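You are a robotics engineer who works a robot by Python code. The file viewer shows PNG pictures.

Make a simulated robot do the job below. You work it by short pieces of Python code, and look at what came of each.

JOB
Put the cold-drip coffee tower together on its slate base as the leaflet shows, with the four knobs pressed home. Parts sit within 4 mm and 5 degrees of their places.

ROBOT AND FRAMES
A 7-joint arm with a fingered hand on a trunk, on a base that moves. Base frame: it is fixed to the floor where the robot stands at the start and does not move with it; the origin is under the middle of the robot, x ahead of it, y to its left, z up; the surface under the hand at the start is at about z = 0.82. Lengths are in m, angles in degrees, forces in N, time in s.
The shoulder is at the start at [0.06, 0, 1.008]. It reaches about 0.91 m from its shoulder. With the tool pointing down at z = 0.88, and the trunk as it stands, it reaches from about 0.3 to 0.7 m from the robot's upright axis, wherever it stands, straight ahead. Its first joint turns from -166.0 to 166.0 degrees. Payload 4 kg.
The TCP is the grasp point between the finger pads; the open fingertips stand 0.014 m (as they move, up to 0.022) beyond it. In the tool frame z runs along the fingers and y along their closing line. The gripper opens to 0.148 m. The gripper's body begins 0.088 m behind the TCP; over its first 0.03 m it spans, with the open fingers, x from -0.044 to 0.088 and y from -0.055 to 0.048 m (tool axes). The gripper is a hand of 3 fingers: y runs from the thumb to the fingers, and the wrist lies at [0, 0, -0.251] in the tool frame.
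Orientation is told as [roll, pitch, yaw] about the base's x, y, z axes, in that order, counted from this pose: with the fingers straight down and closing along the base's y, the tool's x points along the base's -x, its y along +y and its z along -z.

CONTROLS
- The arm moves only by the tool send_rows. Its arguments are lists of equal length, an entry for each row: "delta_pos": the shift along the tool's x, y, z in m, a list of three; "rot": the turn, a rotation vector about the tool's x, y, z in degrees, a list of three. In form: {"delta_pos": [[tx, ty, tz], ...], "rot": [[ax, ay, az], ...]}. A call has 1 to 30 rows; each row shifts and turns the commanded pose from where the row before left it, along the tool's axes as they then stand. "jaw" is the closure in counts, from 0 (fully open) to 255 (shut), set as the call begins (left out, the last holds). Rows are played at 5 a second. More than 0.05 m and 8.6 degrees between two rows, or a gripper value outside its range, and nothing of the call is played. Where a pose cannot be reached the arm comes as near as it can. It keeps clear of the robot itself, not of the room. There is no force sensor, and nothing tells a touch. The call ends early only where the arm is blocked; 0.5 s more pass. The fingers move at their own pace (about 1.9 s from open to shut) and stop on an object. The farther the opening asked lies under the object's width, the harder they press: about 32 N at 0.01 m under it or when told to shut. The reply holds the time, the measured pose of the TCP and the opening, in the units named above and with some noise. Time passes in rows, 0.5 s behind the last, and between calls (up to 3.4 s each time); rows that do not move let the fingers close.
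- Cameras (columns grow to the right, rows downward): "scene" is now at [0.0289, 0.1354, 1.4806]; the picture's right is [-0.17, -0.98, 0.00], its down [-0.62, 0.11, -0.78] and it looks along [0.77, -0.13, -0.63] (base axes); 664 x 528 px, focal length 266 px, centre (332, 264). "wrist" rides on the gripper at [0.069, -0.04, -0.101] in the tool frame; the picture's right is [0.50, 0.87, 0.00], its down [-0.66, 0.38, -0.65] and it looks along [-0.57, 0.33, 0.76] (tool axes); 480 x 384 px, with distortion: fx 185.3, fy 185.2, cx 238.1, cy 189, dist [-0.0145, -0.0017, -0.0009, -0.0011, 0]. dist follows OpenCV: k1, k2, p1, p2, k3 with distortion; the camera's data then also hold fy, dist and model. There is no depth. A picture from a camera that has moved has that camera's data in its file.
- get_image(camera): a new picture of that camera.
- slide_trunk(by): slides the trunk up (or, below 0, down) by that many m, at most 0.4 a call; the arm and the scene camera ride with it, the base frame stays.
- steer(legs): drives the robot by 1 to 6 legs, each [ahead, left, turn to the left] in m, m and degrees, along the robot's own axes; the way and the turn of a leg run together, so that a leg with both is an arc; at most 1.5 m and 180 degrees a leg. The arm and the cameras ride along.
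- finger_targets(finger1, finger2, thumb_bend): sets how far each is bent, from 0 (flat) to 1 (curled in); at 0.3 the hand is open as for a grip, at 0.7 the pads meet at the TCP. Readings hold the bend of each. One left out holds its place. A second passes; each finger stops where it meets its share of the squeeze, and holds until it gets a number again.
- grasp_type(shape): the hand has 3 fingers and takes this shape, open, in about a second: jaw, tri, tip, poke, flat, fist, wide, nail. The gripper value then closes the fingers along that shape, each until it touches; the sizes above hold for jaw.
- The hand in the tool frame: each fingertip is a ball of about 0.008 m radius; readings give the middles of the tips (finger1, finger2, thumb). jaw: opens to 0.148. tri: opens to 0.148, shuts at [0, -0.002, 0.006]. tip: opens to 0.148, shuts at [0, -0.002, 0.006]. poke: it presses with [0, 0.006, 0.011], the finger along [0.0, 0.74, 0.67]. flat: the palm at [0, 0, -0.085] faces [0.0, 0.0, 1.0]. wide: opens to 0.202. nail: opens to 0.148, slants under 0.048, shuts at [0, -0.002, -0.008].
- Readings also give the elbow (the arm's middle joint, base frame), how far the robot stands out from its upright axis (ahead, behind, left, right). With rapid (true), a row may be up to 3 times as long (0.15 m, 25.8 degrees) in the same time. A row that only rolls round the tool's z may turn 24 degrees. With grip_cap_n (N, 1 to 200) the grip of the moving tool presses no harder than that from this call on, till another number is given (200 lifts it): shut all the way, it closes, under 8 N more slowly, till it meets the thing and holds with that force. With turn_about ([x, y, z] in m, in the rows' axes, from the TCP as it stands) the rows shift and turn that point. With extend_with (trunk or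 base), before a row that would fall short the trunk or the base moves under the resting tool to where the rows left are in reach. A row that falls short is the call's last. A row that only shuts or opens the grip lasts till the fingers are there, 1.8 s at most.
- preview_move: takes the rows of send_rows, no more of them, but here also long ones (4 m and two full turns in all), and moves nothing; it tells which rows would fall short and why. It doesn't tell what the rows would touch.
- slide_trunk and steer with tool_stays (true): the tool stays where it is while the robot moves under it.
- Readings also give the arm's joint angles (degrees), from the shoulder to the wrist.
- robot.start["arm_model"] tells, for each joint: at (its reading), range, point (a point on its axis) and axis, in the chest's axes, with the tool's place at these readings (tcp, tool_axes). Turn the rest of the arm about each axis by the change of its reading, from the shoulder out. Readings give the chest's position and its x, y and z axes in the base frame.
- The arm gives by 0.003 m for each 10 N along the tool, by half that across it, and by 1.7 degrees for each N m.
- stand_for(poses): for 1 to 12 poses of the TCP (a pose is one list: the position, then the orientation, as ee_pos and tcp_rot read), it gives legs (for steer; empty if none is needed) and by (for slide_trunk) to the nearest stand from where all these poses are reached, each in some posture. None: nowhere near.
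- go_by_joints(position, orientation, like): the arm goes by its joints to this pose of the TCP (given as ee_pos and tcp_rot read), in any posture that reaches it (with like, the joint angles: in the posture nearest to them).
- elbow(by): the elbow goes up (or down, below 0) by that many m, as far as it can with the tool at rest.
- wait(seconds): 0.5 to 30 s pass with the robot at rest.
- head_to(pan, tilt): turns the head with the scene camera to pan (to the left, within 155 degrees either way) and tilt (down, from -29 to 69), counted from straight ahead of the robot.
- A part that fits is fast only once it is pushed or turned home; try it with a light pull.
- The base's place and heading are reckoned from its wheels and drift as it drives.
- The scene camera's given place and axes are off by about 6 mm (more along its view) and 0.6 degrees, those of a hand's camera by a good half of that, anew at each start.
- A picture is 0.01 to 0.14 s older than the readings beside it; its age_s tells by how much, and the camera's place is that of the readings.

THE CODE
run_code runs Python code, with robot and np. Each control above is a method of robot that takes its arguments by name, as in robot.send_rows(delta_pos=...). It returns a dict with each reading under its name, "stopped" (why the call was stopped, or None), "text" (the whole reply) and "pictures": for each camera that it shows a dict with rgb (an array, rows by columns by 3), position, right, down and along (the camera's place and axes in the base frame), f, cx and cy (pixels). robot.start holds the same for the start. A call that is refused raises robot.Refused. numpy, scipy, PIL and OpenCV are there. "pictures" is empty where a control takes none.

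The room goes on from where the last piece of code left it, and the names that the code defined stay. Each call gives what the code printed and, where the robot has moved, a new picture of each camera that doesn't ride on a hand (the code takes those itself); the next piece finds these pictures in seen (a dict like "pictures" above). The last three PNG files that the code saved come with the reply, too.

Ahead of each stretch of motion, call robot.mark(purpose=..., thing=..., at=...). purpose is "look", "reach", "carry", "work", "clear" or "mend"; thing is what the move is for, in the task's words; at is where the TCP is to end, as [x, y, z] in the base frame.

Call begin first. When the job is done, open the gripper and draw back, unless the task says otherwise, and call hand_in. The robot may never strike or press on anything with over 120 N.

Request:
begin()

```text
The code runs in /workdir/runs/start0.
time_s: 0.0
ee_pos: [0.3042, -0.168, 1.0901]
tcp_rot: [0.0, 0.0, 0.0]
width: 0.1478
shape: jaw
bend: [0.3, 0.3, 0.3]
fingertips: [[0.0705, 0.0408, 0.0064], [-0.0715, 0.0406, 0.0071], [-0.0001, -0.0819, 0.0059]]
joint angles: [10.8, -11.8, -19.6, 108.4, -4.0, 82.8, -119.6]
elbow: [0.024, -0.0084, 1.3487]
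trunk travel left (down, up): [-0.443, 0.147]
robot x, y, heading: [-0.0017, -0.0016, 0.2]
stands out: [0.387, 0.285, 0.324, 0.261]
chest position: [0.0001, -0.0003, 1.008]
chest axes: [[1.0, 0.0, 0.0], [0.0, 1.0, 0.0], [0.0, 0.0, 1.0]]
head pan, tilt: [-10.0, 38.9]
at 0 s; pictures: scene
```

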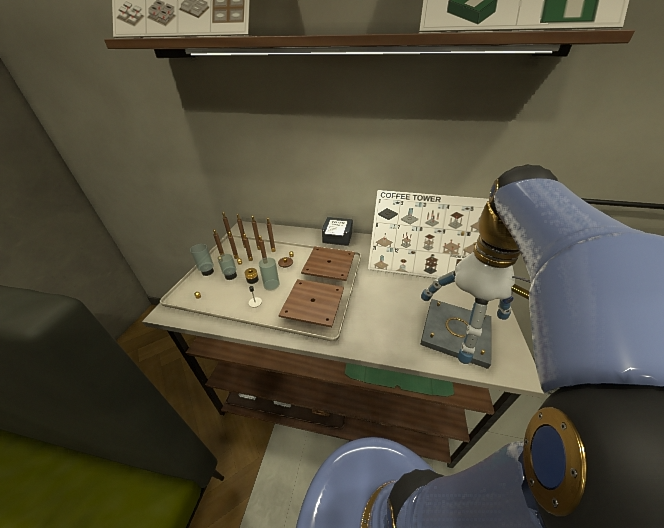

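```python
from PIL import Image
import cv2, json
print(robot.start.keys())
print(robot.start['arm_model'])
s=robot.get_image(camera='scene'); w=robot.get_image(camera='wrist')
print(s['text']); 
S=s['pictures']['scene']; W=w['pictures']['wrist']
print({k:v for k,v in S.items() if k!='rgb'});print({k:v for k,v in W.items() if k!='rgb'})
def crop(P,box,sc,name):
    im=Image.fromarray(P['rgb'] if isinstance(P,dict) else P).crop(box); im=im.resize((int(im.width*sc),int(im.height*sc)),Image.LANCZOS); im.save(name)
crop(S,(150,190,370,350),5,'a.png'); crop(S,(355,175,555,385),5,'b.png'); crop(W,(0,0,480,384),2,'c.png')
```

```text
dict_keys(['stopped', 'text', 'time_s', 'ee_pos', 'tcp_rot', 'width', 'shape', 'bend', 'fingertips', 'joint angles', 'elbow', 'trunk travel left (down, up)', 'robot x, y, heading', 'stands out', 'chest position', 'chest axes', 'head pan, tilt', 'pictures', 'arm_model'])
{'at': [10.84, -11.84, -19.62, 108.43, -3.98, 82.76, -119.57], 'range': [[-164.0, 164.0], [-84.0, 118.0], [-147.0, 147.0], [2.0, 147.0], [-164.0, 164.0], [-115.0, 115.0], [-172.0, 172.0]], 'point': [[0.06, 0.0, -0.1617], [0.06, 0.0, 0.0002], [0.0397, 0.0039, 0.099], [0.0229, -0.0054, 0.3367], [0.115, -0.0606, 0.3598], [0.3047, -0.1682, 0.3321], [0.3047, -0.1682, 0.2621]], 'axis': [[0.0, 0.0, -1.0], [0.188, 0.9822, 0.0], [-0.2015, 0.0386, 0.9787], [0.4999, 0.8634, 0.0689], [0.8628, -0.4895, -0.1261], [0.4934, 0.8698, 0.0], [0.0001, 0.0, -1.0]], 'slides': [False, False, False, False, False, False, False], 'tcp': [0.3047, -0.1682, 0.0814], 'tool_axes': [[-1.0, -0.0001, -0.0001], [-0.0001, 1.0, 0.0], [0.0001, 0.0, -1.0]]}
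taken
{'position': array([0.0289, 0.1354, 1.4806]), 'right': array([-0.1733, -0.9849,  0.    ]), 'down': array([-0.6182,  0.1087, -0.7785]), 'along': array([ 0.7667, -0.1349, -0.6277]), 'f': 265.5, 'cx': 332.0, 'cy': 264.0, 'age_s': 0.026}
{'position': array([ 0.2344, -0.2083,  1.1908]), 'right': array([-5.010e-01,  8.655e-01, -7.000e-04]), 'down': array([0.6547, 0.3794, 0.6538]), 'along': array([ 0.5661,  0.3271, -0.7567]), 'f': 185.3, 'cx': 238.1, 'cy': 189.0, 'fy': 185.2, 'dist': array([-0.0145, -0.0017, -0.0009, -0.0011,  0.    ]), 'model': 'radial', 'age_s': 0.021}
at 0 s; pictures: a.png, b.png, c.png
```

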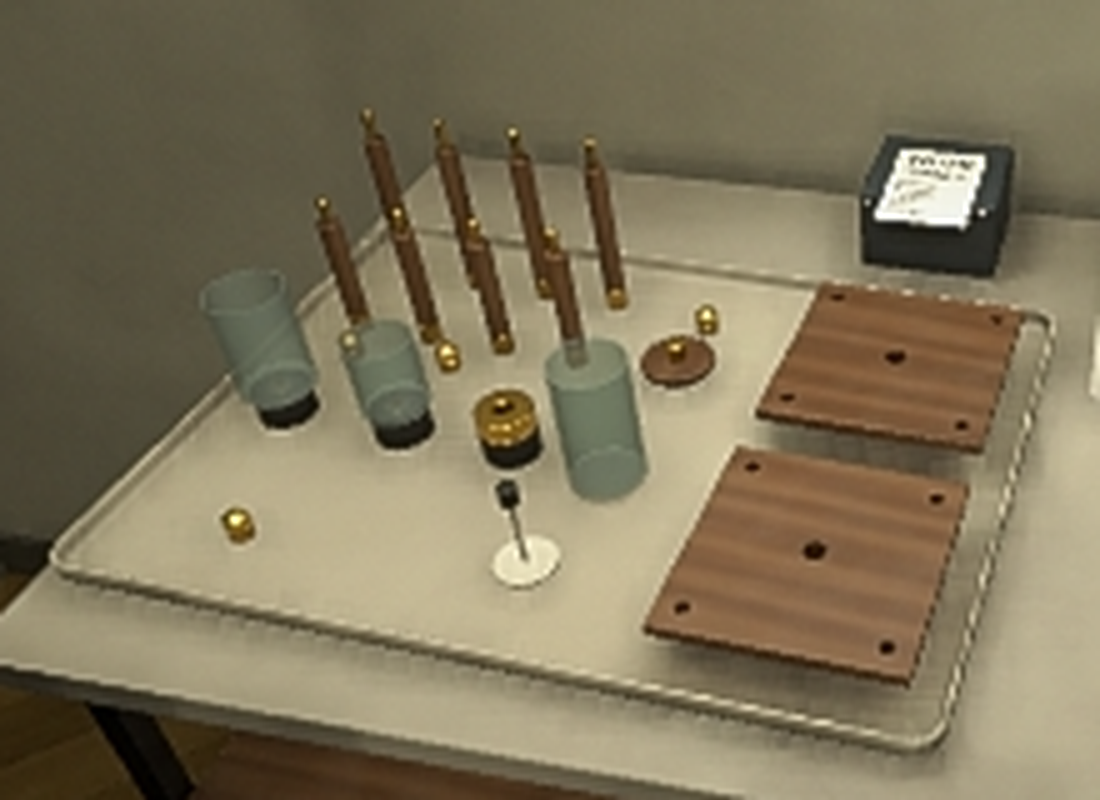

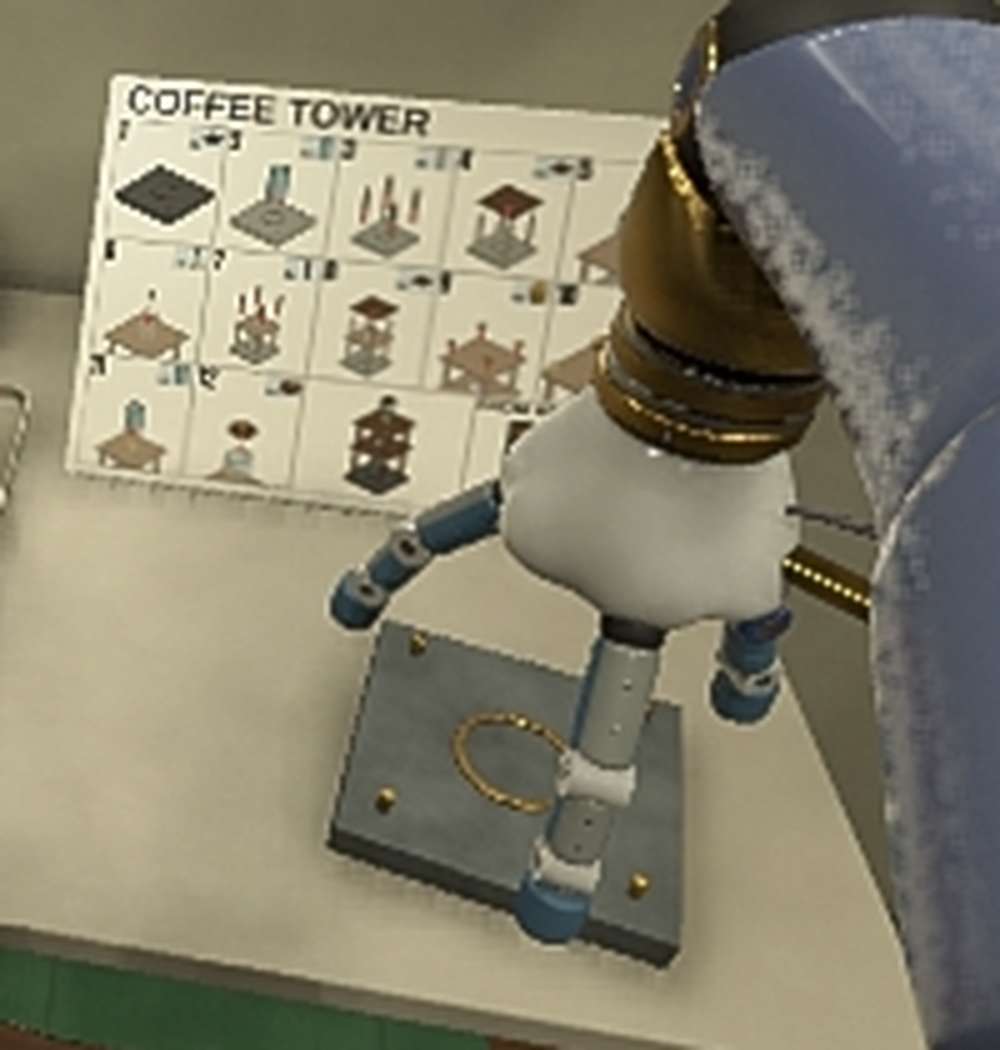

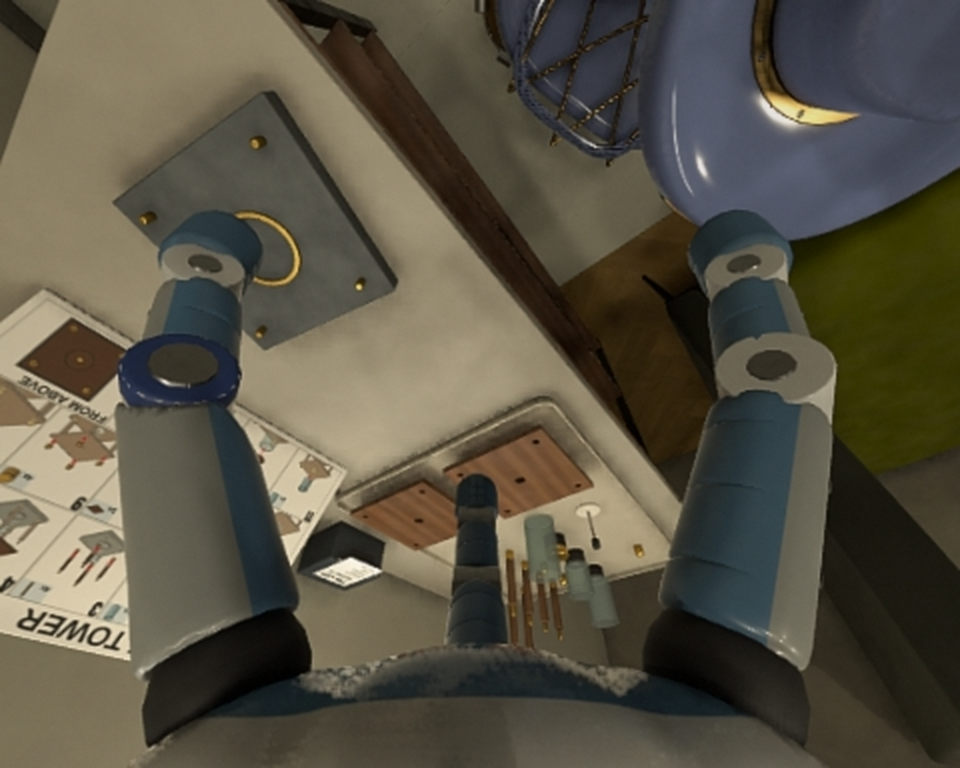

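```python
from scipy.spatial.transform import Rotation as Rot
from scipy.optimize import least_squares
np.set_printoptions(precision=4,suppress=True,linewidth=150)
R0=np.diag([-1.,1,-1])
def rpy2R(r): return Rot.from_euler('xyz',r,degrees=True).as_matrix()@R0
def R2rpy(R): return Rot.from_matrix(R@R0.T).as_euler('xyz',degrees=True)
def camR(P):
    M=np.array([P['right'],P['down'],P['along']]).T
    u,_,vt=np.linalg.svd(M); return u@vt
def Kd(P):
    return np.array([[P['f'],0,P['cx']],[0,P.get('fy',P['f']),P['cy']],[0,0,1.]]), np.array(P.get('dist',np.zeros(5)),float)
def ray(P,uv):
    K,d=Kd(P); n=cv2.undistortPoints(np.array([[uv]],float),K,d)[0,0]
    v=camR(P)@np.array([n[0],n[1],1]); return np.array(P['position']),v/np.linalg.norm(v)
def bp(P,uv,z):
    o,v=ray(P,uv); return o+v*(z-o[2])/v[2]
def proj(P,X):
    X=np.atleast_2d(np.array(X,float)); K,d=Kd(P); c=(X-P['position'])@camR(P)
    return cv2.projectPoints(c,np.zeros(3),np.zeros(3),K,d)[0][:,0]
def tri(obs):
    A=np.zeros((3,3));b=np.zeros(3)
    for P,uv in obs:
        o,v=ray(P,uv);M=np.eye(3)-np.outer(v,v);A+=M;b+=M@o
    X=np.linalg.solve(A,b); return X,[np.round(proj(P,X)[0]-uv,1) for P,uv in obs]
def avg(cam,n=6):
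    ps=[robot.get_image(camera=cam)['pictures'][cam] for i in range(n)]
    P=dict(ps[-1]); P['rgb']=np.mean([p['rgb'].astype(float) for p in ps],0).round().astype(np.uint8)
    for k in ['position','right','down','along']: P[k]=np.mean([p[k] for p in ps],0)
    return P
S0=avg('scene');W0=avg('wrist')
def sa(u,v): return (150+u/5-.5,190+v/5-.5)
def sb(u,v): return (355+u/5-.5,175+v/5-.5)
def wc(u,v): return (u/2-.5,v/2-.5)
print('pins',tri([(S0,sb(386,798)),(W0,wc(360,285))]),tri([(S0,sb(639,884)),(W0,wc(257,142))]),tri([(S0,sb(418,642)),(W0,wc(261,332))]))
print('board1 c',tri([(S0,sa(815,550)),(W0,wc(520,480))]))
print('board2 c',tri([(S0,sa(896,357)),(W0,wc(419,520))]))
print('disc',tri([(S0,sa(526,560)),(W0,wc(588,511))]))
print('knob',tri([(S0,sa(237,524)),(W0,wc(639,550))]))
print('leaflet BL',tri([(S0,sb(66,468)),(W0,wc(347,468))]))
for n,p in dict(tl=(50,565),tr=(935,745),br=(1050,320),bl=(400,232),rodA=(617,300),rodB=(503,345),glass1=(290,410),g2=(405,430),valve=(510,450),carafe=(608,475),lid=(678,362),box=(930,265)).items(): print(n,bp(S0,sa(*p),0.825))
for p in [(141,321),(540,392),(213,220),(530,340)]: print(bp(S0,p,0.82))
print(bp(W0,wc(46,290),0.82))
crop(S0,(355,175,505,285),7,'b.png'); crop(W0,(0,130,200,340),5,'c.png')
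```

```text
pins (array([ 0.4374, -0.2242,  0.8518]), [array([-0.2, -0.7]), array([ 0.3, -0.9])]) (array([ 0.3638, -0.3362,  0.8458]), [array([-0.2, -0.2]), array([-0. , -0.4])]) (array([ 0.5444, -0.2993,  0.8531]), [array([ 0. , -0.5]), array([ 0.5, -0.6])])
board1 c (array([0.6232, 0.0941, 0.8603]), [array([ 0. , -0.8]), array([ 0.4, -0.8])])
board2 c (array([0.811 , 0.0098, 0.8609]), [array([ 0.2, -0.8]), array([ 0.5, -0.8])])
disc (array([0.6722, 0.2818, 0.8348]), [array([ 0.1, -1. ]), array([ 0.4, -0.8])])
knob (array([0.7337, 0.4743, 0.8403]), [array([ 0.1, -0.8]), array([ 0.3, -0.6])])
leaflet BL (array([ 0.7844, -0.1382,  0.8236]), [array([ 0.1, -0.3]), array([ 0.2, -0.3])])
tl [0.7279 0.5964 0.825 ]
tr [0.4863 0.0416 0.825 ]
br [ 0.8781 -0.1295  0.825 ]
bl [1.1098 0.4165 0.825 ]
rodA [0.9689 0.2232 0.825 ]
rodB [0.9218 0.3141 0.825 ]
glass1 [0.8669 0.4684 0.825 ]
g2 [0.828  0.3796 0.825 ]
valve [0.7916 0.301  0.825 ]
carafe [0.7521 0.2302 0.825 ]
lid [0.8751 0.1757 0.825 ]
box [ 0.9746 -0.0465  0.825 ]
[0.6594 0.6315 0.82  ]
[ 0.2482 -0.4271  0.82  ]
[1.2831 0.5176 0.82  ]
[ 0.3866 -0.5157  0.82  ]
[ 0.6399 -0.5298  0.82  ]
at 0 s; pictures: b.png, c.png
```

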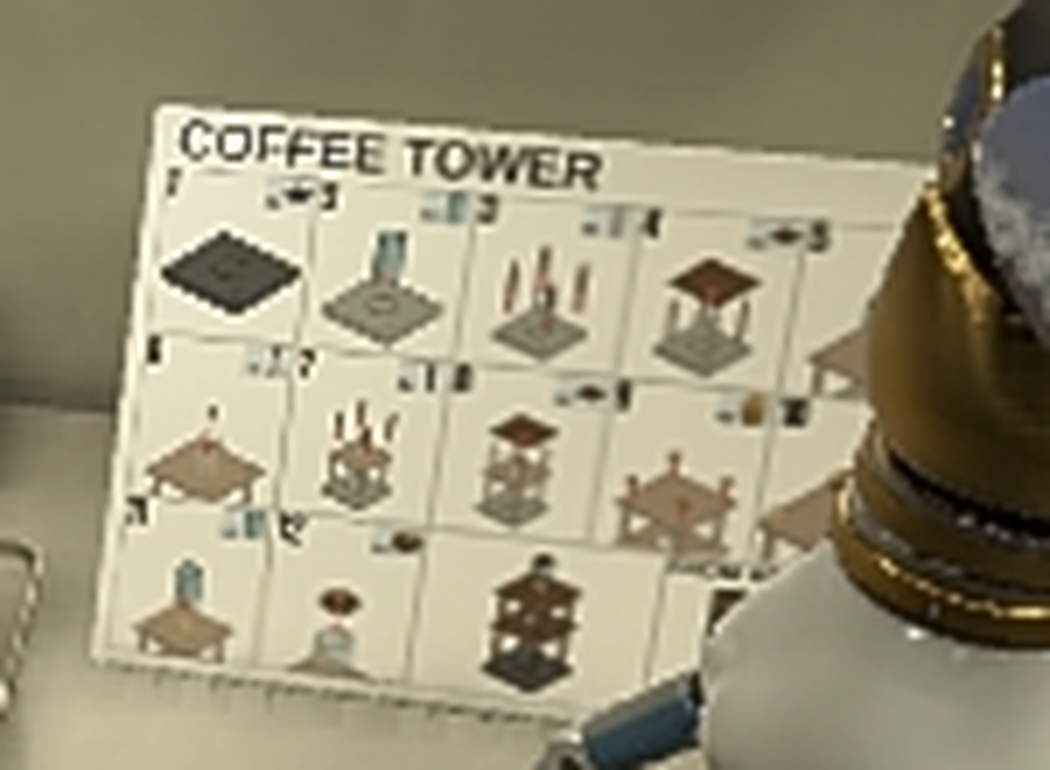

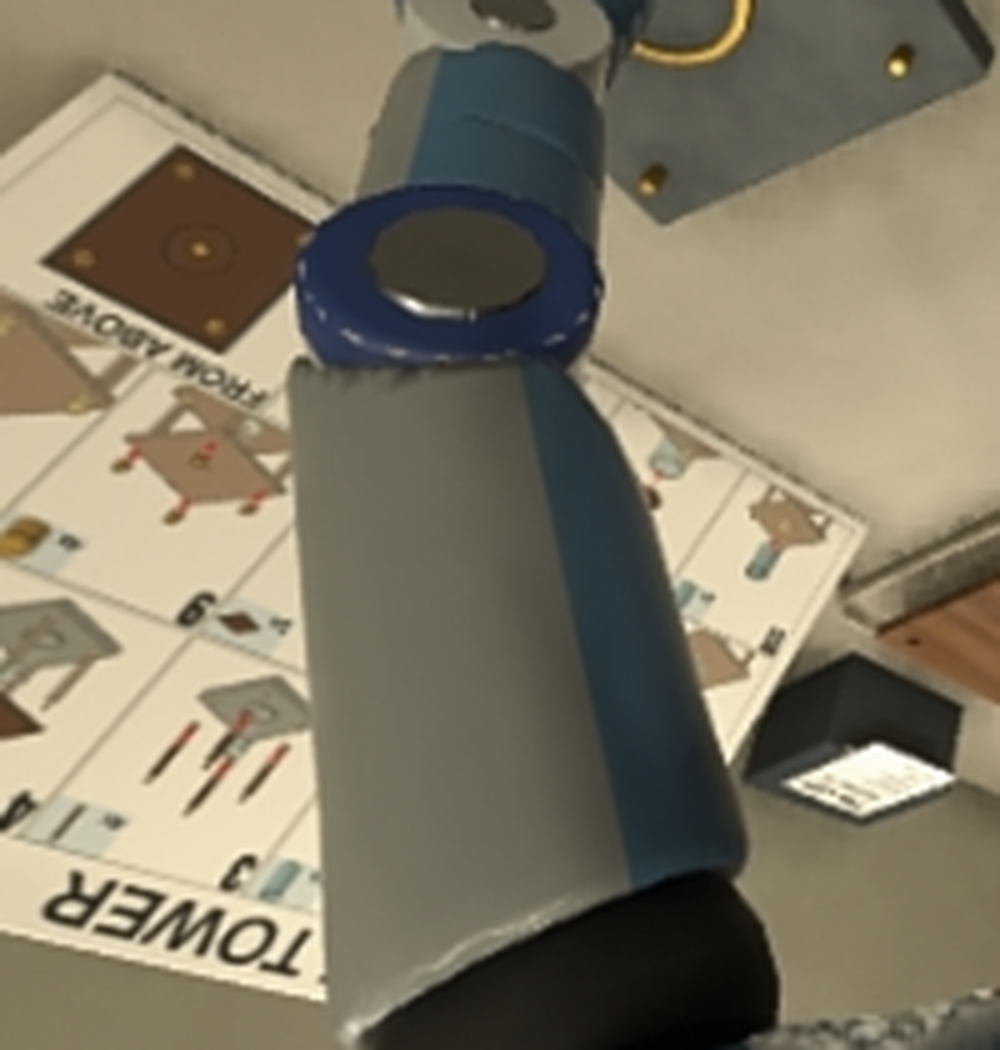

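```python
rs=[robot.get_image(camera='wrist') for i in range(8)]
print(rs[0].keys())
print(np.array([np.r_[r['pictures']['wrist']['position'],r['pictures']['wrist']['along']] for r in rs]))
a=np.array([r['pictures']['wrist']['rgb'] for r in rs]).astype(float); print('img noise',a.std(0).mean())
th=np.radians(-21.2); U=np.array([np.cos(th),np.sin(th),0]); V=np.array([-np.sin(th),np.cos(th),0]); Z=np.array([0,0,1.])
def uv(p): p=np.array(p); return np.array([p@U,p@V,p[2]])
def xy(u,v,z): return u*U+v*V+z*Z
print('sofa foot',bp(S0,(221,479),0),uv(bp(S0,(221,479),0)),tri([(S0,(221,479)),(W0,wc(645,279))]))
print('table legs',uv(bp(S0,(223,415),0)),uv(bp(S0,(451,467),0)))
for p in [(141,321),(540,392),(213,220),(530,340),(365,233)]: print(uv(bp(S0,p,0.82)))
# leaflet top-left along ray
o,v=ray(S0,(377.5,190))
BL=np.array([0.7844,-0.1382,0.822])
for t in np.arange(0.85,1.05,0.02): print(t,uv(o+t*v),np.linalg.norm(o+t*v-BL))
print(uv(BL))
for p in [(105,40),(634,32),(110,48),(630,43)]:
    o,v=ray(S0,p); print([uv(o+v*(uu-o@U)/(v@U)) for uu in (0.75,0.85,1.0)])
crop(S0,(0,0,664,528),2,'a.png')
```

```text
dict_keys(['stopped', 'text', 'taken', 'pictures'])
[[ 0.2344 -0.2083  1.1908  0.5661  0.3271 -0.7567]
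 [ 0.2344 -0.2083  1.1908  0.5661  0.3271 -0.7567]
 [ 0.2344 -0.2083  1.1908  0.5661  0.3271 -0.7567]
 [ 0.2344 -0.2083  1.1908  0.5661  0.3271 -0.7567]
 [ 0.2344 -0.2083  1.1908  0.5661  0.3271 -0.7567]
 [ 0.2344 -0.2083  1.1908  0.5661  0.3271 -0.7567]
 [ 0.2344 -0.2083  1.1908  0.5661  0.3271 -0.7567]
 [ 0.2344 -0.2083  1.1908  0.5661  0.3271 -0.7567]]
img noise 3.780081907346175
sofa foot [0.4273 0.5648 0.    ] [0.1941 0.6811 0.    ] (array([0.4278, 0.56  , 0.025 ]), [array([-0.3, -1.9]), array([ 0.4, -1.1])])
table legs [0.4393 0.8071 0.    ] [ 0.4382 -0.3253  0.    ]
[0.3864 0.8273 0.82  ]
[ 0.3858 -0.3085  0.82  ]
[1.0091 0.9466 0.82  ]
[ 0.5469 -0.341   0.82  ]
[1.0359 0.1906 0.82  ]
0.85 [0.7604 0.1508 1.1488] 0.32750443690493725
0.87 [0.7788 0.1511 1.141 ] 0.3190383389968809
0.89 [0.7972 0.1514 1.1332] 0.31162760998884126
0.91 [0.8157 0.1518 1.1254] 0.3053490999902016
0.93 [0.8341 0.1521 1.1176] 0.30027383905744237
0.9500000000000001 [0.8525 0.1524 1.1098] 0.29646363011297605
0.9700000000000001 [0.8709 0.1528 1.102 ] 0.2939676675031323
0.9900000000000001 [0.8893 0.1531 1.0942] 0.29281956064221687
1.0100000000000002 [0.9077 0.1534 1.0864] 0.2930351525878246
1.0300000000000002 [0.9261 0.1538 1.0786] 0.2946114495562559
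1.0500000000000003 [0.9445 0.1541 1.0707] 0.29752682528993435
[0.7813 0.1548 0.822 ]
[array([0.75  , 0.8925, 1.5007]), array([0.85  , 0.9904, 1.5033]), array([1.    , 1.1373, 1.5072])]
[array([ 0.75  , -0.298 ,  1.5073]), array([ 0.85  , -0.3543,  1.5107]), array([ 1.    , -0.4388,  1.5159])]
[array([0.75  , 0.8872, 1.4845]), array([0.85  , 0.9844, 1.4851]), array([1.    , 1.1302, 1.4858])]
[array([ 0.75  , -0.3012,  1.4911]), array([ 0.85  , -0.358 ,  1.4925]), array([ 1.    , -0.4431,  1.4945])]
at 0 s; pictures: a.png
```

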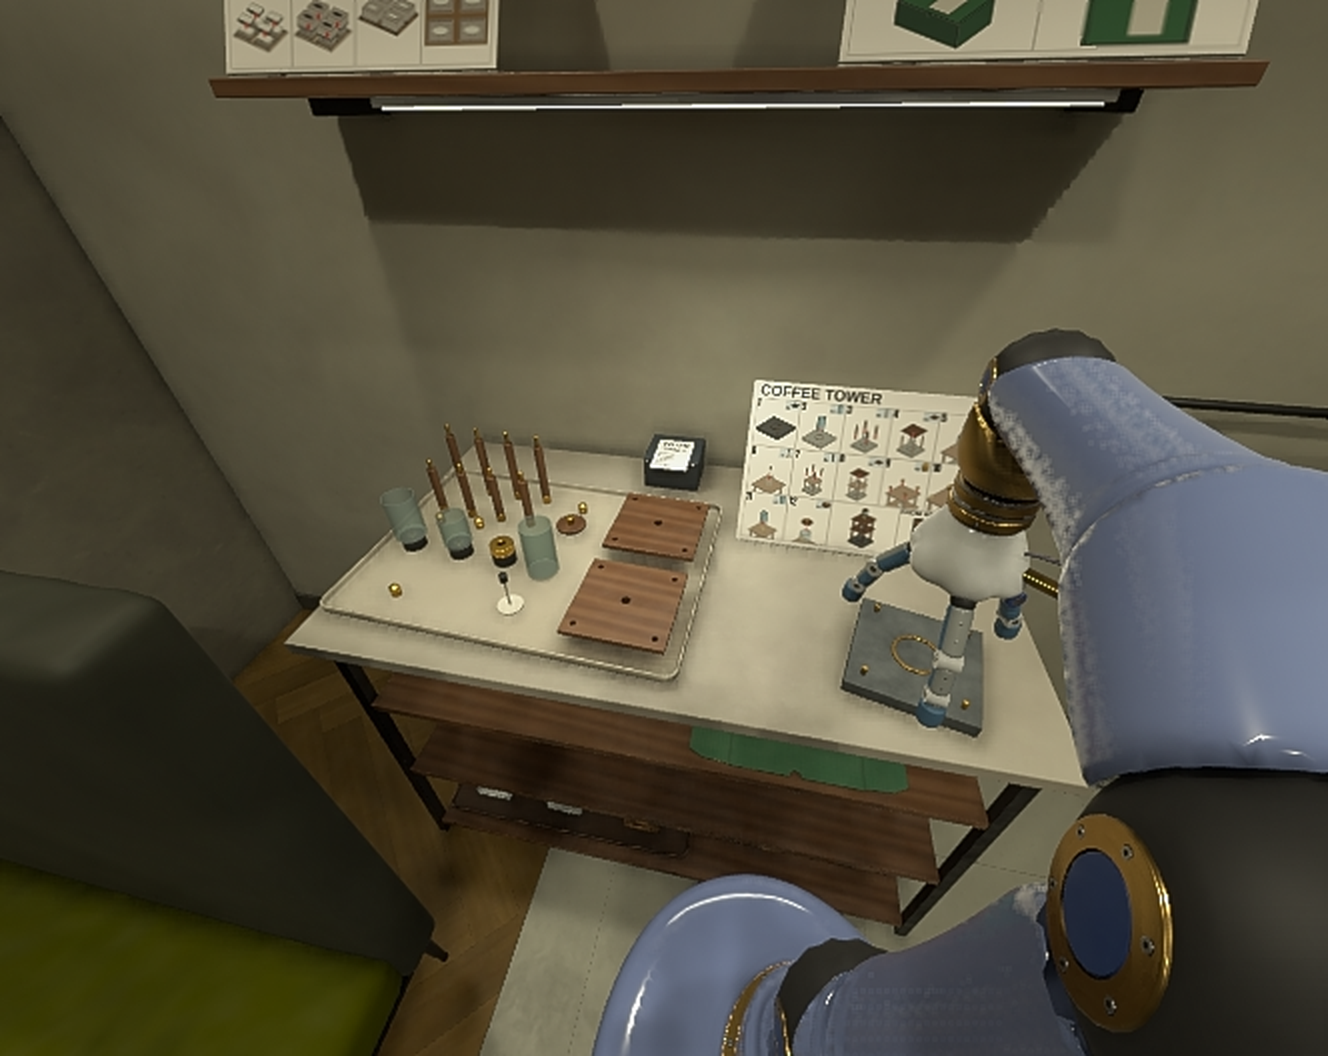

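```python
from scipy.spatial.transform import Slerp
import pickle,time
class St: pass
st=St(); st.p=np.array([0.3047,-0.1682,1.0894]); st.R=R0.copy(); st.r=robot.start; st.log=[]
def Rz(d): return Rot.from_euler('z',d,degrees=True).as_matrix()
def ori(yaw,tilt=0,taz=0):
    # yaw about vertical, then lean the fingers by tilt towards azimuth taz
    ax=np.array([np.sin(np.radians(taz)),-np.cos(np.radians(taz)),0])
    return Rot.from_rotvec(ax*np.radians(tilt)).as_matrix()@Rz(yaw)@R0
def plan(wps,v=0.045,w=8.0,blend=0.04,acc=0.35,p0=None,Rs=None,vend=None):
    # wps: list of (p,R or None[,vmax]); rounded polyline sampled in rows
    P=[st.p.copy() if p0 is None else p0];Q=[st.R.copy() if Rs is None else Rs];VM=[]
    for x in wps:
        P.append(np.array(x[0],float));Q.append(Q[-1] if x[1] is None else x[1]);VM.append(x[2] if len(x)>2 else v)
    n=len(P)-1
    L=[np.linalg.norm(P[i+1]-P[i]) for i in range(n)]
    A=[np.degrees(Rot.from_matrix(Q[i].T@Q[i+1]).magnitude()) for i in range(n)]
    T=[max(L[i]/VM[i],A[i]/w,1e-6) for i in range(n)]
    C=np.r_[0,np.cumsum(T)]
    sl=Slerp(C,Rot.from_matrix(np.array(Q)))
    def lin(t): return np.array([np.interp(t,C,[p[k] for p in P]) for k in range(3)])
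    def pos(t):
        for i in range(1,n):
            a=min(blend/max(L[i-1],1e-6),0.45)*T[i-1]; b=min(blend/max(L[i],1e-6),0.45)*T[i]
            if C[i]-a<t<C[i]+b:
                s=0.5*(t-C[i]+a)/a if t<C[i] else 0.5+0.5*(t-C[i])/b
                return (1-s)**2*lin(C[i]-a)+2*s*(1-s)*P[i]+s*s*lin(C[i]+b)
        return lin(t)
    tot=C[-1]
    for N in range(max(1,int(np.ceil(tot-1e-9))),400):
        k=np.arange(N); s=np.minimum(1,np.minimum((k+1)*acc,(N-k)*acc))
        if s.sum()>=tot: break
    ts=np.cumsum(s)/s.sum()*tot; ts[-1]=tot
    return [(pos(t),sl(min(t,tot)).as_matrix()) for t in ts]
def torows(path,p=None,R=None):
    p=st.p if p is None else p; R=st.R if R is None else R
    dp=[];dr=[]
    for q,Q in path:
        dp.append((R.T@(q-p)).tolist());dr.append(Rot.from_matrix(R.T@Q).as_rotvec(degrees=True).tolist());p,R=q,Q
    return dp,dr
def note(r,quiet=False):
    st.r=r; st.mp=np.array(r['ee_pos']); st.mR=rpy2R(r['tcp_rot'])
    e=st.mp-st.p; er=Rot.from_matrix(st.mR@st.R.T).as_rotvec(degrees=True)
    st.log.append({k:v for k,v in r.items() if k not in('pictures','text')})
    if not quiet or r['stopped']: print('t',r['time_s'],'tcp',st.mp,'err mm',np.round(e*1e3,1),'deg',np.round(er,2),'w',r['width'],'J',r['joint angles'],'chest z',r['chest position'][2],'STOP' if r['stopped'] else '',r['stopped'] or '')
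def go(wps,jaw=None,cap=None,quiet=False,pad=0,**kw):
    path=plan(wps,**kw); path+= [path[-1]]*pad
    while path:
        ch,path=path[:30],path[30:]
        dp,dr=torows(ch); a=dict(delta_pos=dp,rot=dr)
        if jaw is not None: a['jaw']=int(jaw)
        if cap is not None: a['grip_cap_n']=cap
        r=robot.send_rows(**a); st.p,st.R=ch[-1][0].copy(),ch[-1][1].copy(); note(r,quiet)
        if r['stopped']:
            print(r['text']); st.p,st.R=st.mp.copy(),st.mR.copy(); raise RuntimeError('stopped')
    return r
def prev(wps,**kw):
    path=plan(wps,**kw); dp,dr=torows(path[:30]); r=robot.preview_move(delta_pos=dp,rot=dr); print(len(path),'rows:',r['text']); return r
CAM=np.array([0.069,-0.04,-0.101])
AZ=-21.2
Rl=ori(AZ-30,48,AZ)
c1=xy(0.615,-0.13,1.05); p1=c1-Rl@CAM
print(uv(p1),[uv(p1+Rl@np.array(t)) for t in robot.start['fingertips']],uv(p1+Rl@np.array([0,0,-.251])))
r=prev([(p1,Rl)]); print(r.keys())
for pp in [(xy(0.82,0.75,0.95)),xy(0.82,0.56,0.95)]:
    print(robot.stand_for(poses=[list(pp)+[0,0,-60]])['text'])
print([uv(bp(S0,p,z)) for p,z in [((200,484),0.42),((0,430),0.42),((217,460),0.1),((197,512),0.1)]])
```

```text
[ 0.7434 -0.1299  1.0417] [array([ 0.721 , -0.0593,  1.0072]), array([ 0.8037, -0.1304,  1.098 ]), array([ 0.7205, -0.2008,  1.0074])] [ 0.5569 -0.1299  1.2096]
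12 rows: every row is in reach
fingertips at the last pose, as now bent (base frame): [[0.65, -0.315, 1.007], [0.701, -0.411, 1.099], [0.599, -0.448, 1.007]]
dict_keys(['stopped', 'text', 'every row is in reach', 'fingertips at the last pose, as now bent (base frame)', 'pictures'])
legs: [[0.975, 0.825, 0.0]]
by: 0.0
legs: [[1.05, 0.75, 0.0], [0.0, 0.0, -15.0]]
by: 0.1
[array([0.1085, 0.5849, 0.42  ]), array([0.1067, 1.3755, 0.42  ]), array([0.2361, 0.6949, 0.1   ]), array([0.0692, 0.683 , 0.1   ])]
at 0 s; pictures: scene
```

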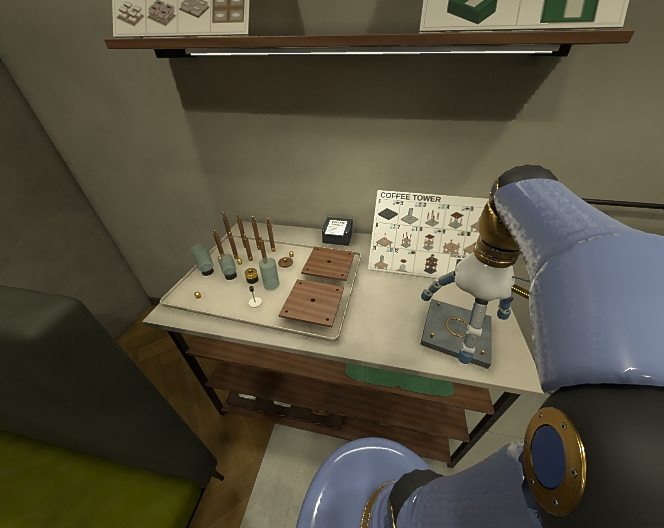

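```python
X,res=tri([(S0,(355+585/7-.5,175+172/7-.5)),(W0,(72/5-.5,130+908/5-.5))]); print(uv(X),res)
assert uv(X)[0]>0.84
robot.mark(purpose='look',thing='leaflet',at=p1.tolist())
go([(p1,Rl)])
W1=avg('wrist',8); S1=avg('scene',4)
Image.fromarray(W1['rgb']).rotate(180).resize((1440,1152),Image.LANCZOS).save('a.png')
```

```text
[ 0.8956 -0.0606  1.0793] [array([ 1. , -0.8]), array([ 3. , -1.3])]
t 2.9 tcp [ 0.6439 -0.3887  1.0423] err mm [-2.3  1.2  0.6] deg [0.09 0.17 0.1 ] w 0.1478 J [24.4, 32.2, -20.8, 77.7, 47.0, 32.2, -108.4] chest z 1.008
at 3 s; pictures: scene, a.png
```

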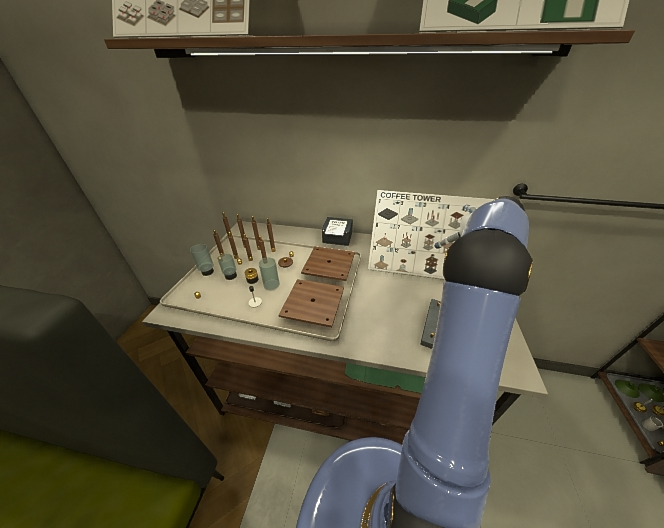

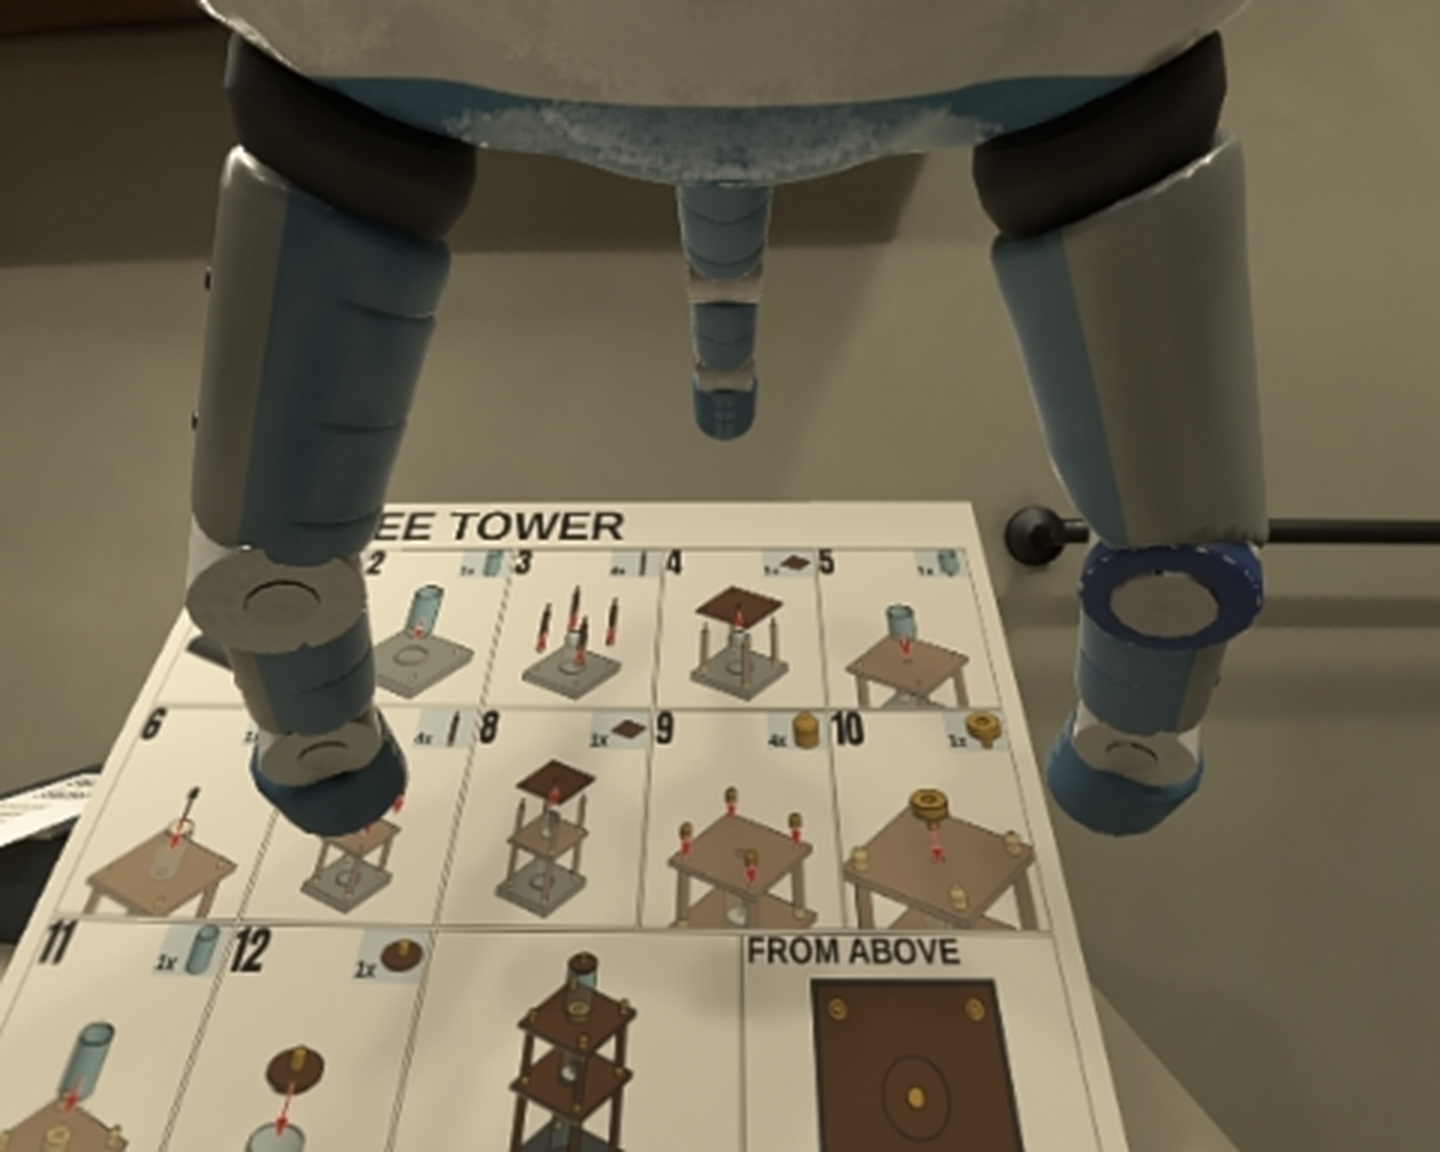

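```python
def ortho(P,o,ex,ey,wm,hm,ppm):
    gx,gy=np.meshgrid(np.arange(int(wm*ppm))/ppm,np.arange(int(hm*ppm))/ppm)
    X=o+gx[...,None]*ex+gy[...,None]*ey
    q=fproj(P,X.reshape(-1,3)).reshape(gx.shape+(2,)).astype(np.float32)
    return cv2.remap(P['rgb'],q[...,0],q[...,1],cv2.INTER_LANCZOS4)
def fproj(P,X):
    X=np.atleast_2d(np.array(X,float));K,d=Kd(P); c=(X-P['position'])@camR(P)
    x=c[:,0]/c[:,2];y=c[:,1]/c[:,2];r2=x*x+y*y;k=1+d[0]*r2+d[1]*r2*r2
    xd=x*k+2*d[2]*x*y+d[3]*(r2+2*x*x);yd=y*k+d[2]*(r2+2*y*y)+2*d[3]*x*y
    return np.c_[K[0,0]*xd+K[0,2],K[1,1]*yd+K[1,2]]
TL=xy(0.895,0.155,1.098); dn=xy(0.781,0.155,0.822)-TL; dn/=np.linalg.norm(dn)
im=ortho(W1,TL+0.01*V-0.01*dn,-V,dn,0.46,0.31,3500); Image.fromarray(im).save('a.png')
Image.fromarray(W1['rgb']).rotate(180).crop((115,175,345,310)).resize((1610,945),Image.LANCZOS).save('b.png')
Image.fromarray(W1['rgb']).rotate(180).crop((0,240,230,384)).resize((1610,1008),Image.LANCZOS).save('c.png')
```

```text
at 3 s; pictures: a.png, b.png, c.png
```

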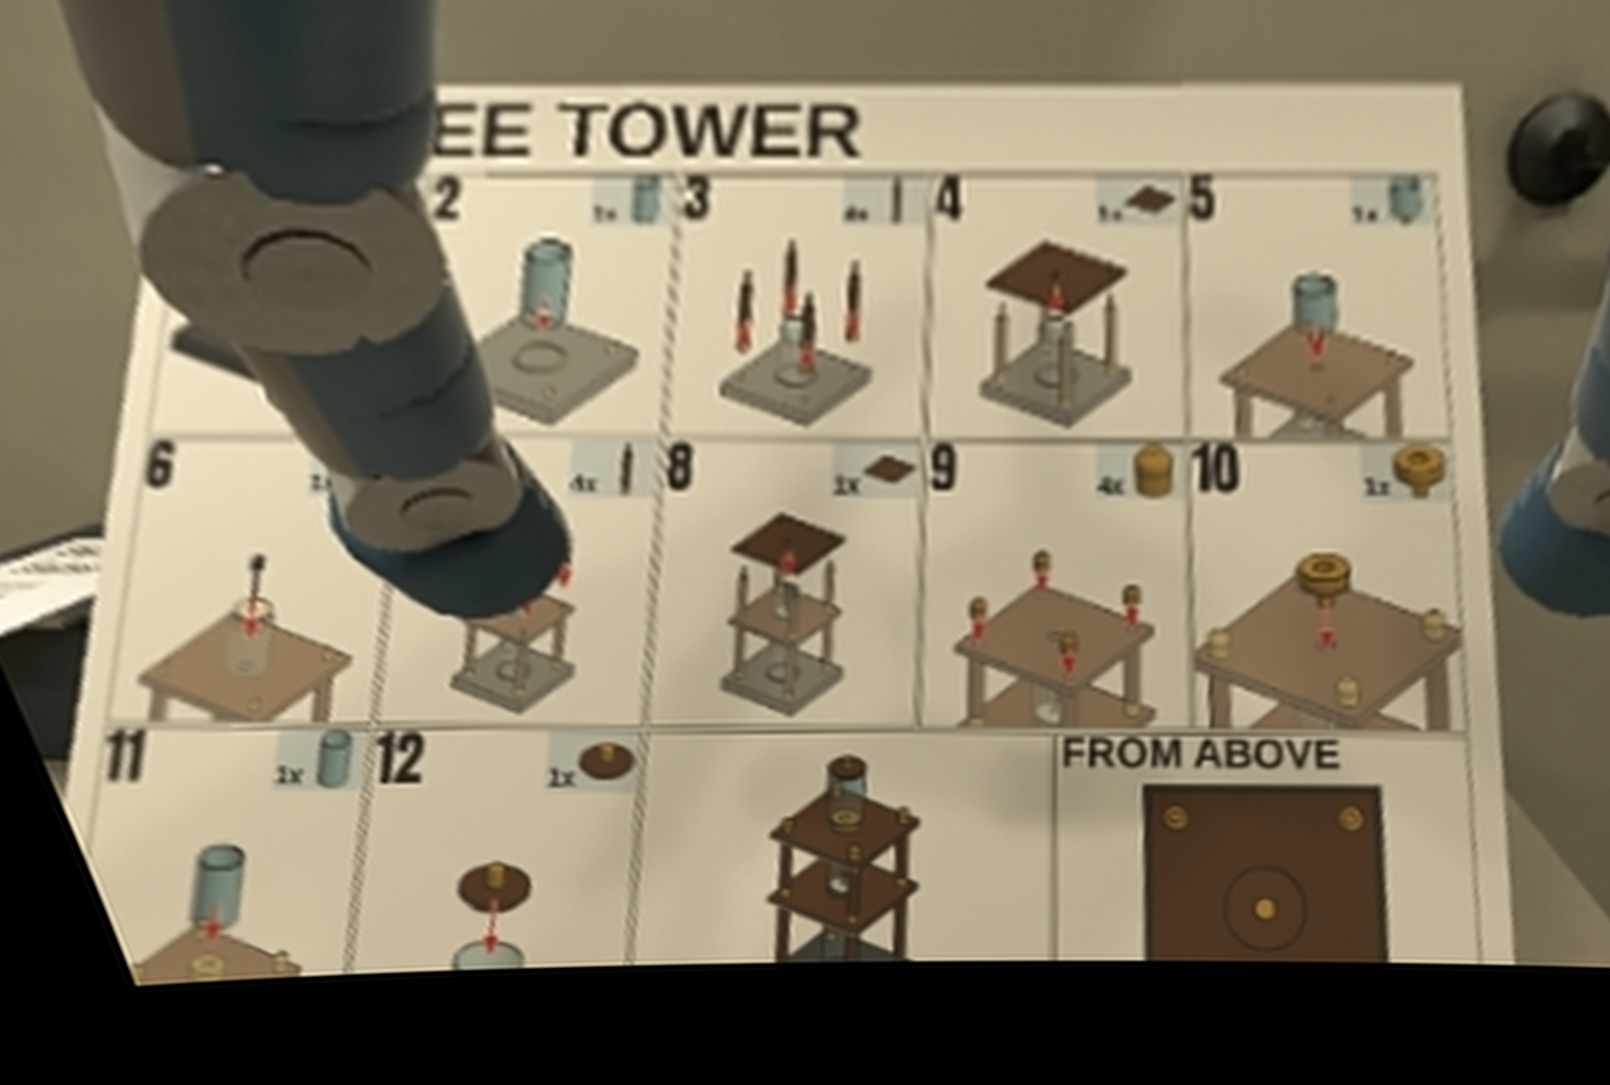

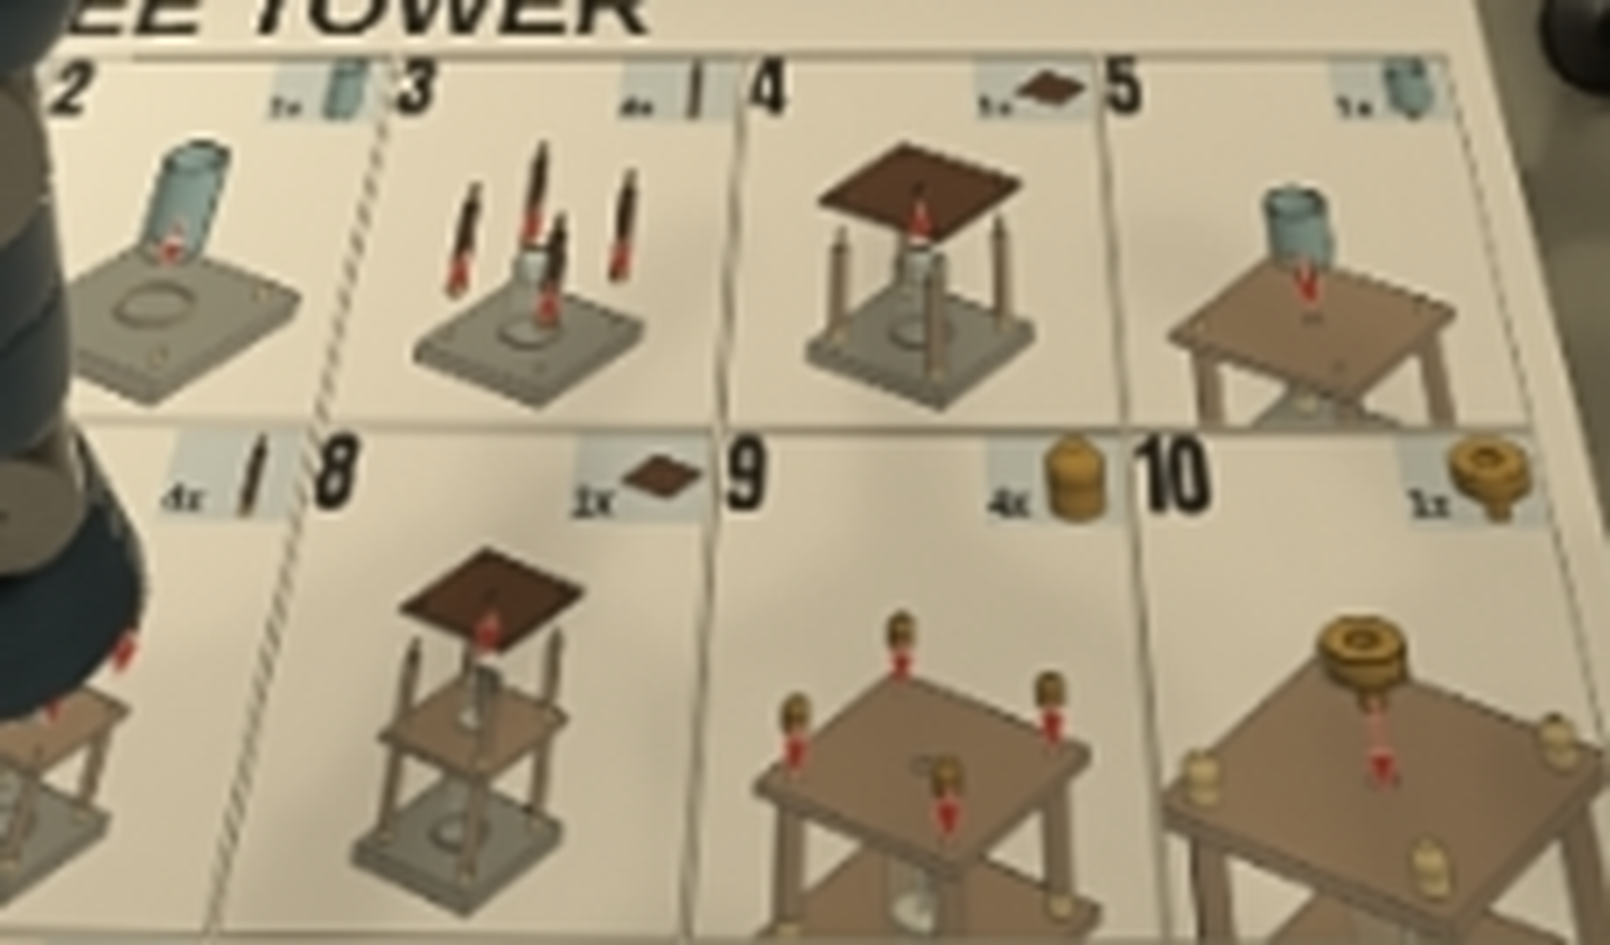

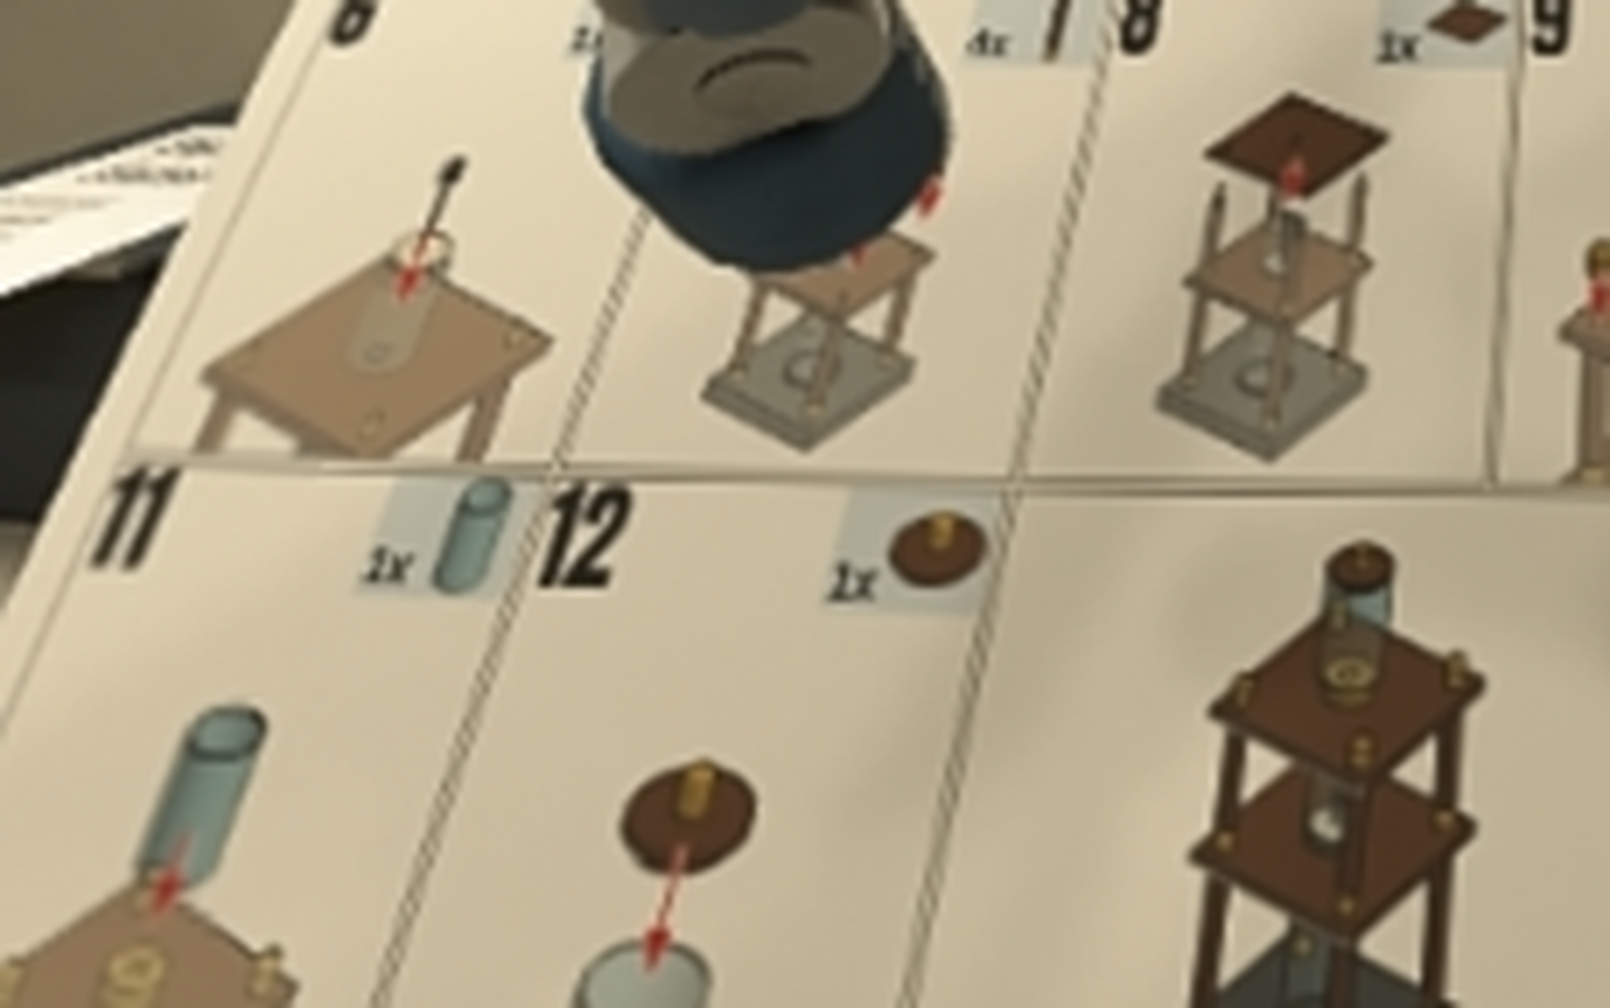

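```python
def w1(u,v): return (479-(u/3-.5+1/6), 383-(v/3-.5+1/6))
def s7(u,v): return (355+u/7-.5,175+v/7-.5)
pts=[(s7(585,172),w1(612,527)),(s7(651,222),w1(674,563)),(s7(460,378),w1(488,729)),(s7(528,621),w1(570,1073)),(s7(341,602),w1(295,1070)),(s7(152,348),w1(153,724)),(s7(751,408),w1(806,731)),(s7(400,541),w1(401,956))]
Xs=[]
for a,b in pts:
    X,res=tri([(S0,a),(W1,b)]); Xs.append(X); print(uv(X),res)
Xs=np.array(Xs); c=Xs.mean(0); n=np.linalg.svd(Xs-c)[2][2]; n*=np.sign(n[2]); print(uv(n))
ex=np.cross(Z,n); ex/=np.linalg.norm(ex); ey=np.cross(ex,n); ey*=-np.sign(ey[2])
print(uv(ex),uv(ey))
im=ortho(W1,c-0.06*ex-0.135*ey,ex,ey,0.24,0.2,6000); Image.fromarray(im).save('a.png')
for b,t in [((617,303),(589,140)),((545,293),(513,130)),((503,348),(473,220)),((430,338),(397,208))]:
    B=bp(S0,sa(*b),0.826); o,v=ray(S0,sa(*t)); tt=np.linalg.norm((B-o)[:2])/np.linalg.norm(v[:2]); print(uv(B),uv(o+tt*v))
```

```text
[ 0.9134 -0.0655  1.0714] [array([ 1.3, -0.8]), array([ 2.3, -1.8])]
[ 0.9017 -0.1005  1.0522] [array([ 1.2, -0.6]), array([ 2.2, -1.6])]
[ 0.866  -0.0188  0.9742] [array([ 0.6, -1. ]), array([ 1.6, -2.7])]
[ 0.8143 -0.072   0.859 ] [array([-0.1, -0.7]), array([-0.2, -2.9])]
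[0.8048 0.0271 0.8654] [array([-0., -1.]), array([ 0.9, -4.2])]
[0.8662 0.142  0.9748] [array([ 0.4, -1.2]), array([ 2.2, -3.2])]
[ 0.8555 -0.1624  0.9778] [array([ 1.2, -0.5]), array([ 2.7, -1.8])]
[0.8274 0.0001 0.8935] [array([ 0.1, -0.9]), array([ 0.8, -3.4])]
[-0.8976  0.0177  0.4405]
[-0.0197 -0.9998  0.    ] [-0.4404  0.0087 -0.8978]
[0.8172 0.5563 0.826 ] [0.8173 0.5562 0.9801]
[0.819  0.6215 0.826 ] [0.82   0.6198 0.9805]
[0.741  0.6237 0.826 ] [0.7415 0.6229 0.9468]
[0.7418 0.6875 0.826 ] [0.7436 0.6851 0.9485]
at 3 s; pictures: a.png
```

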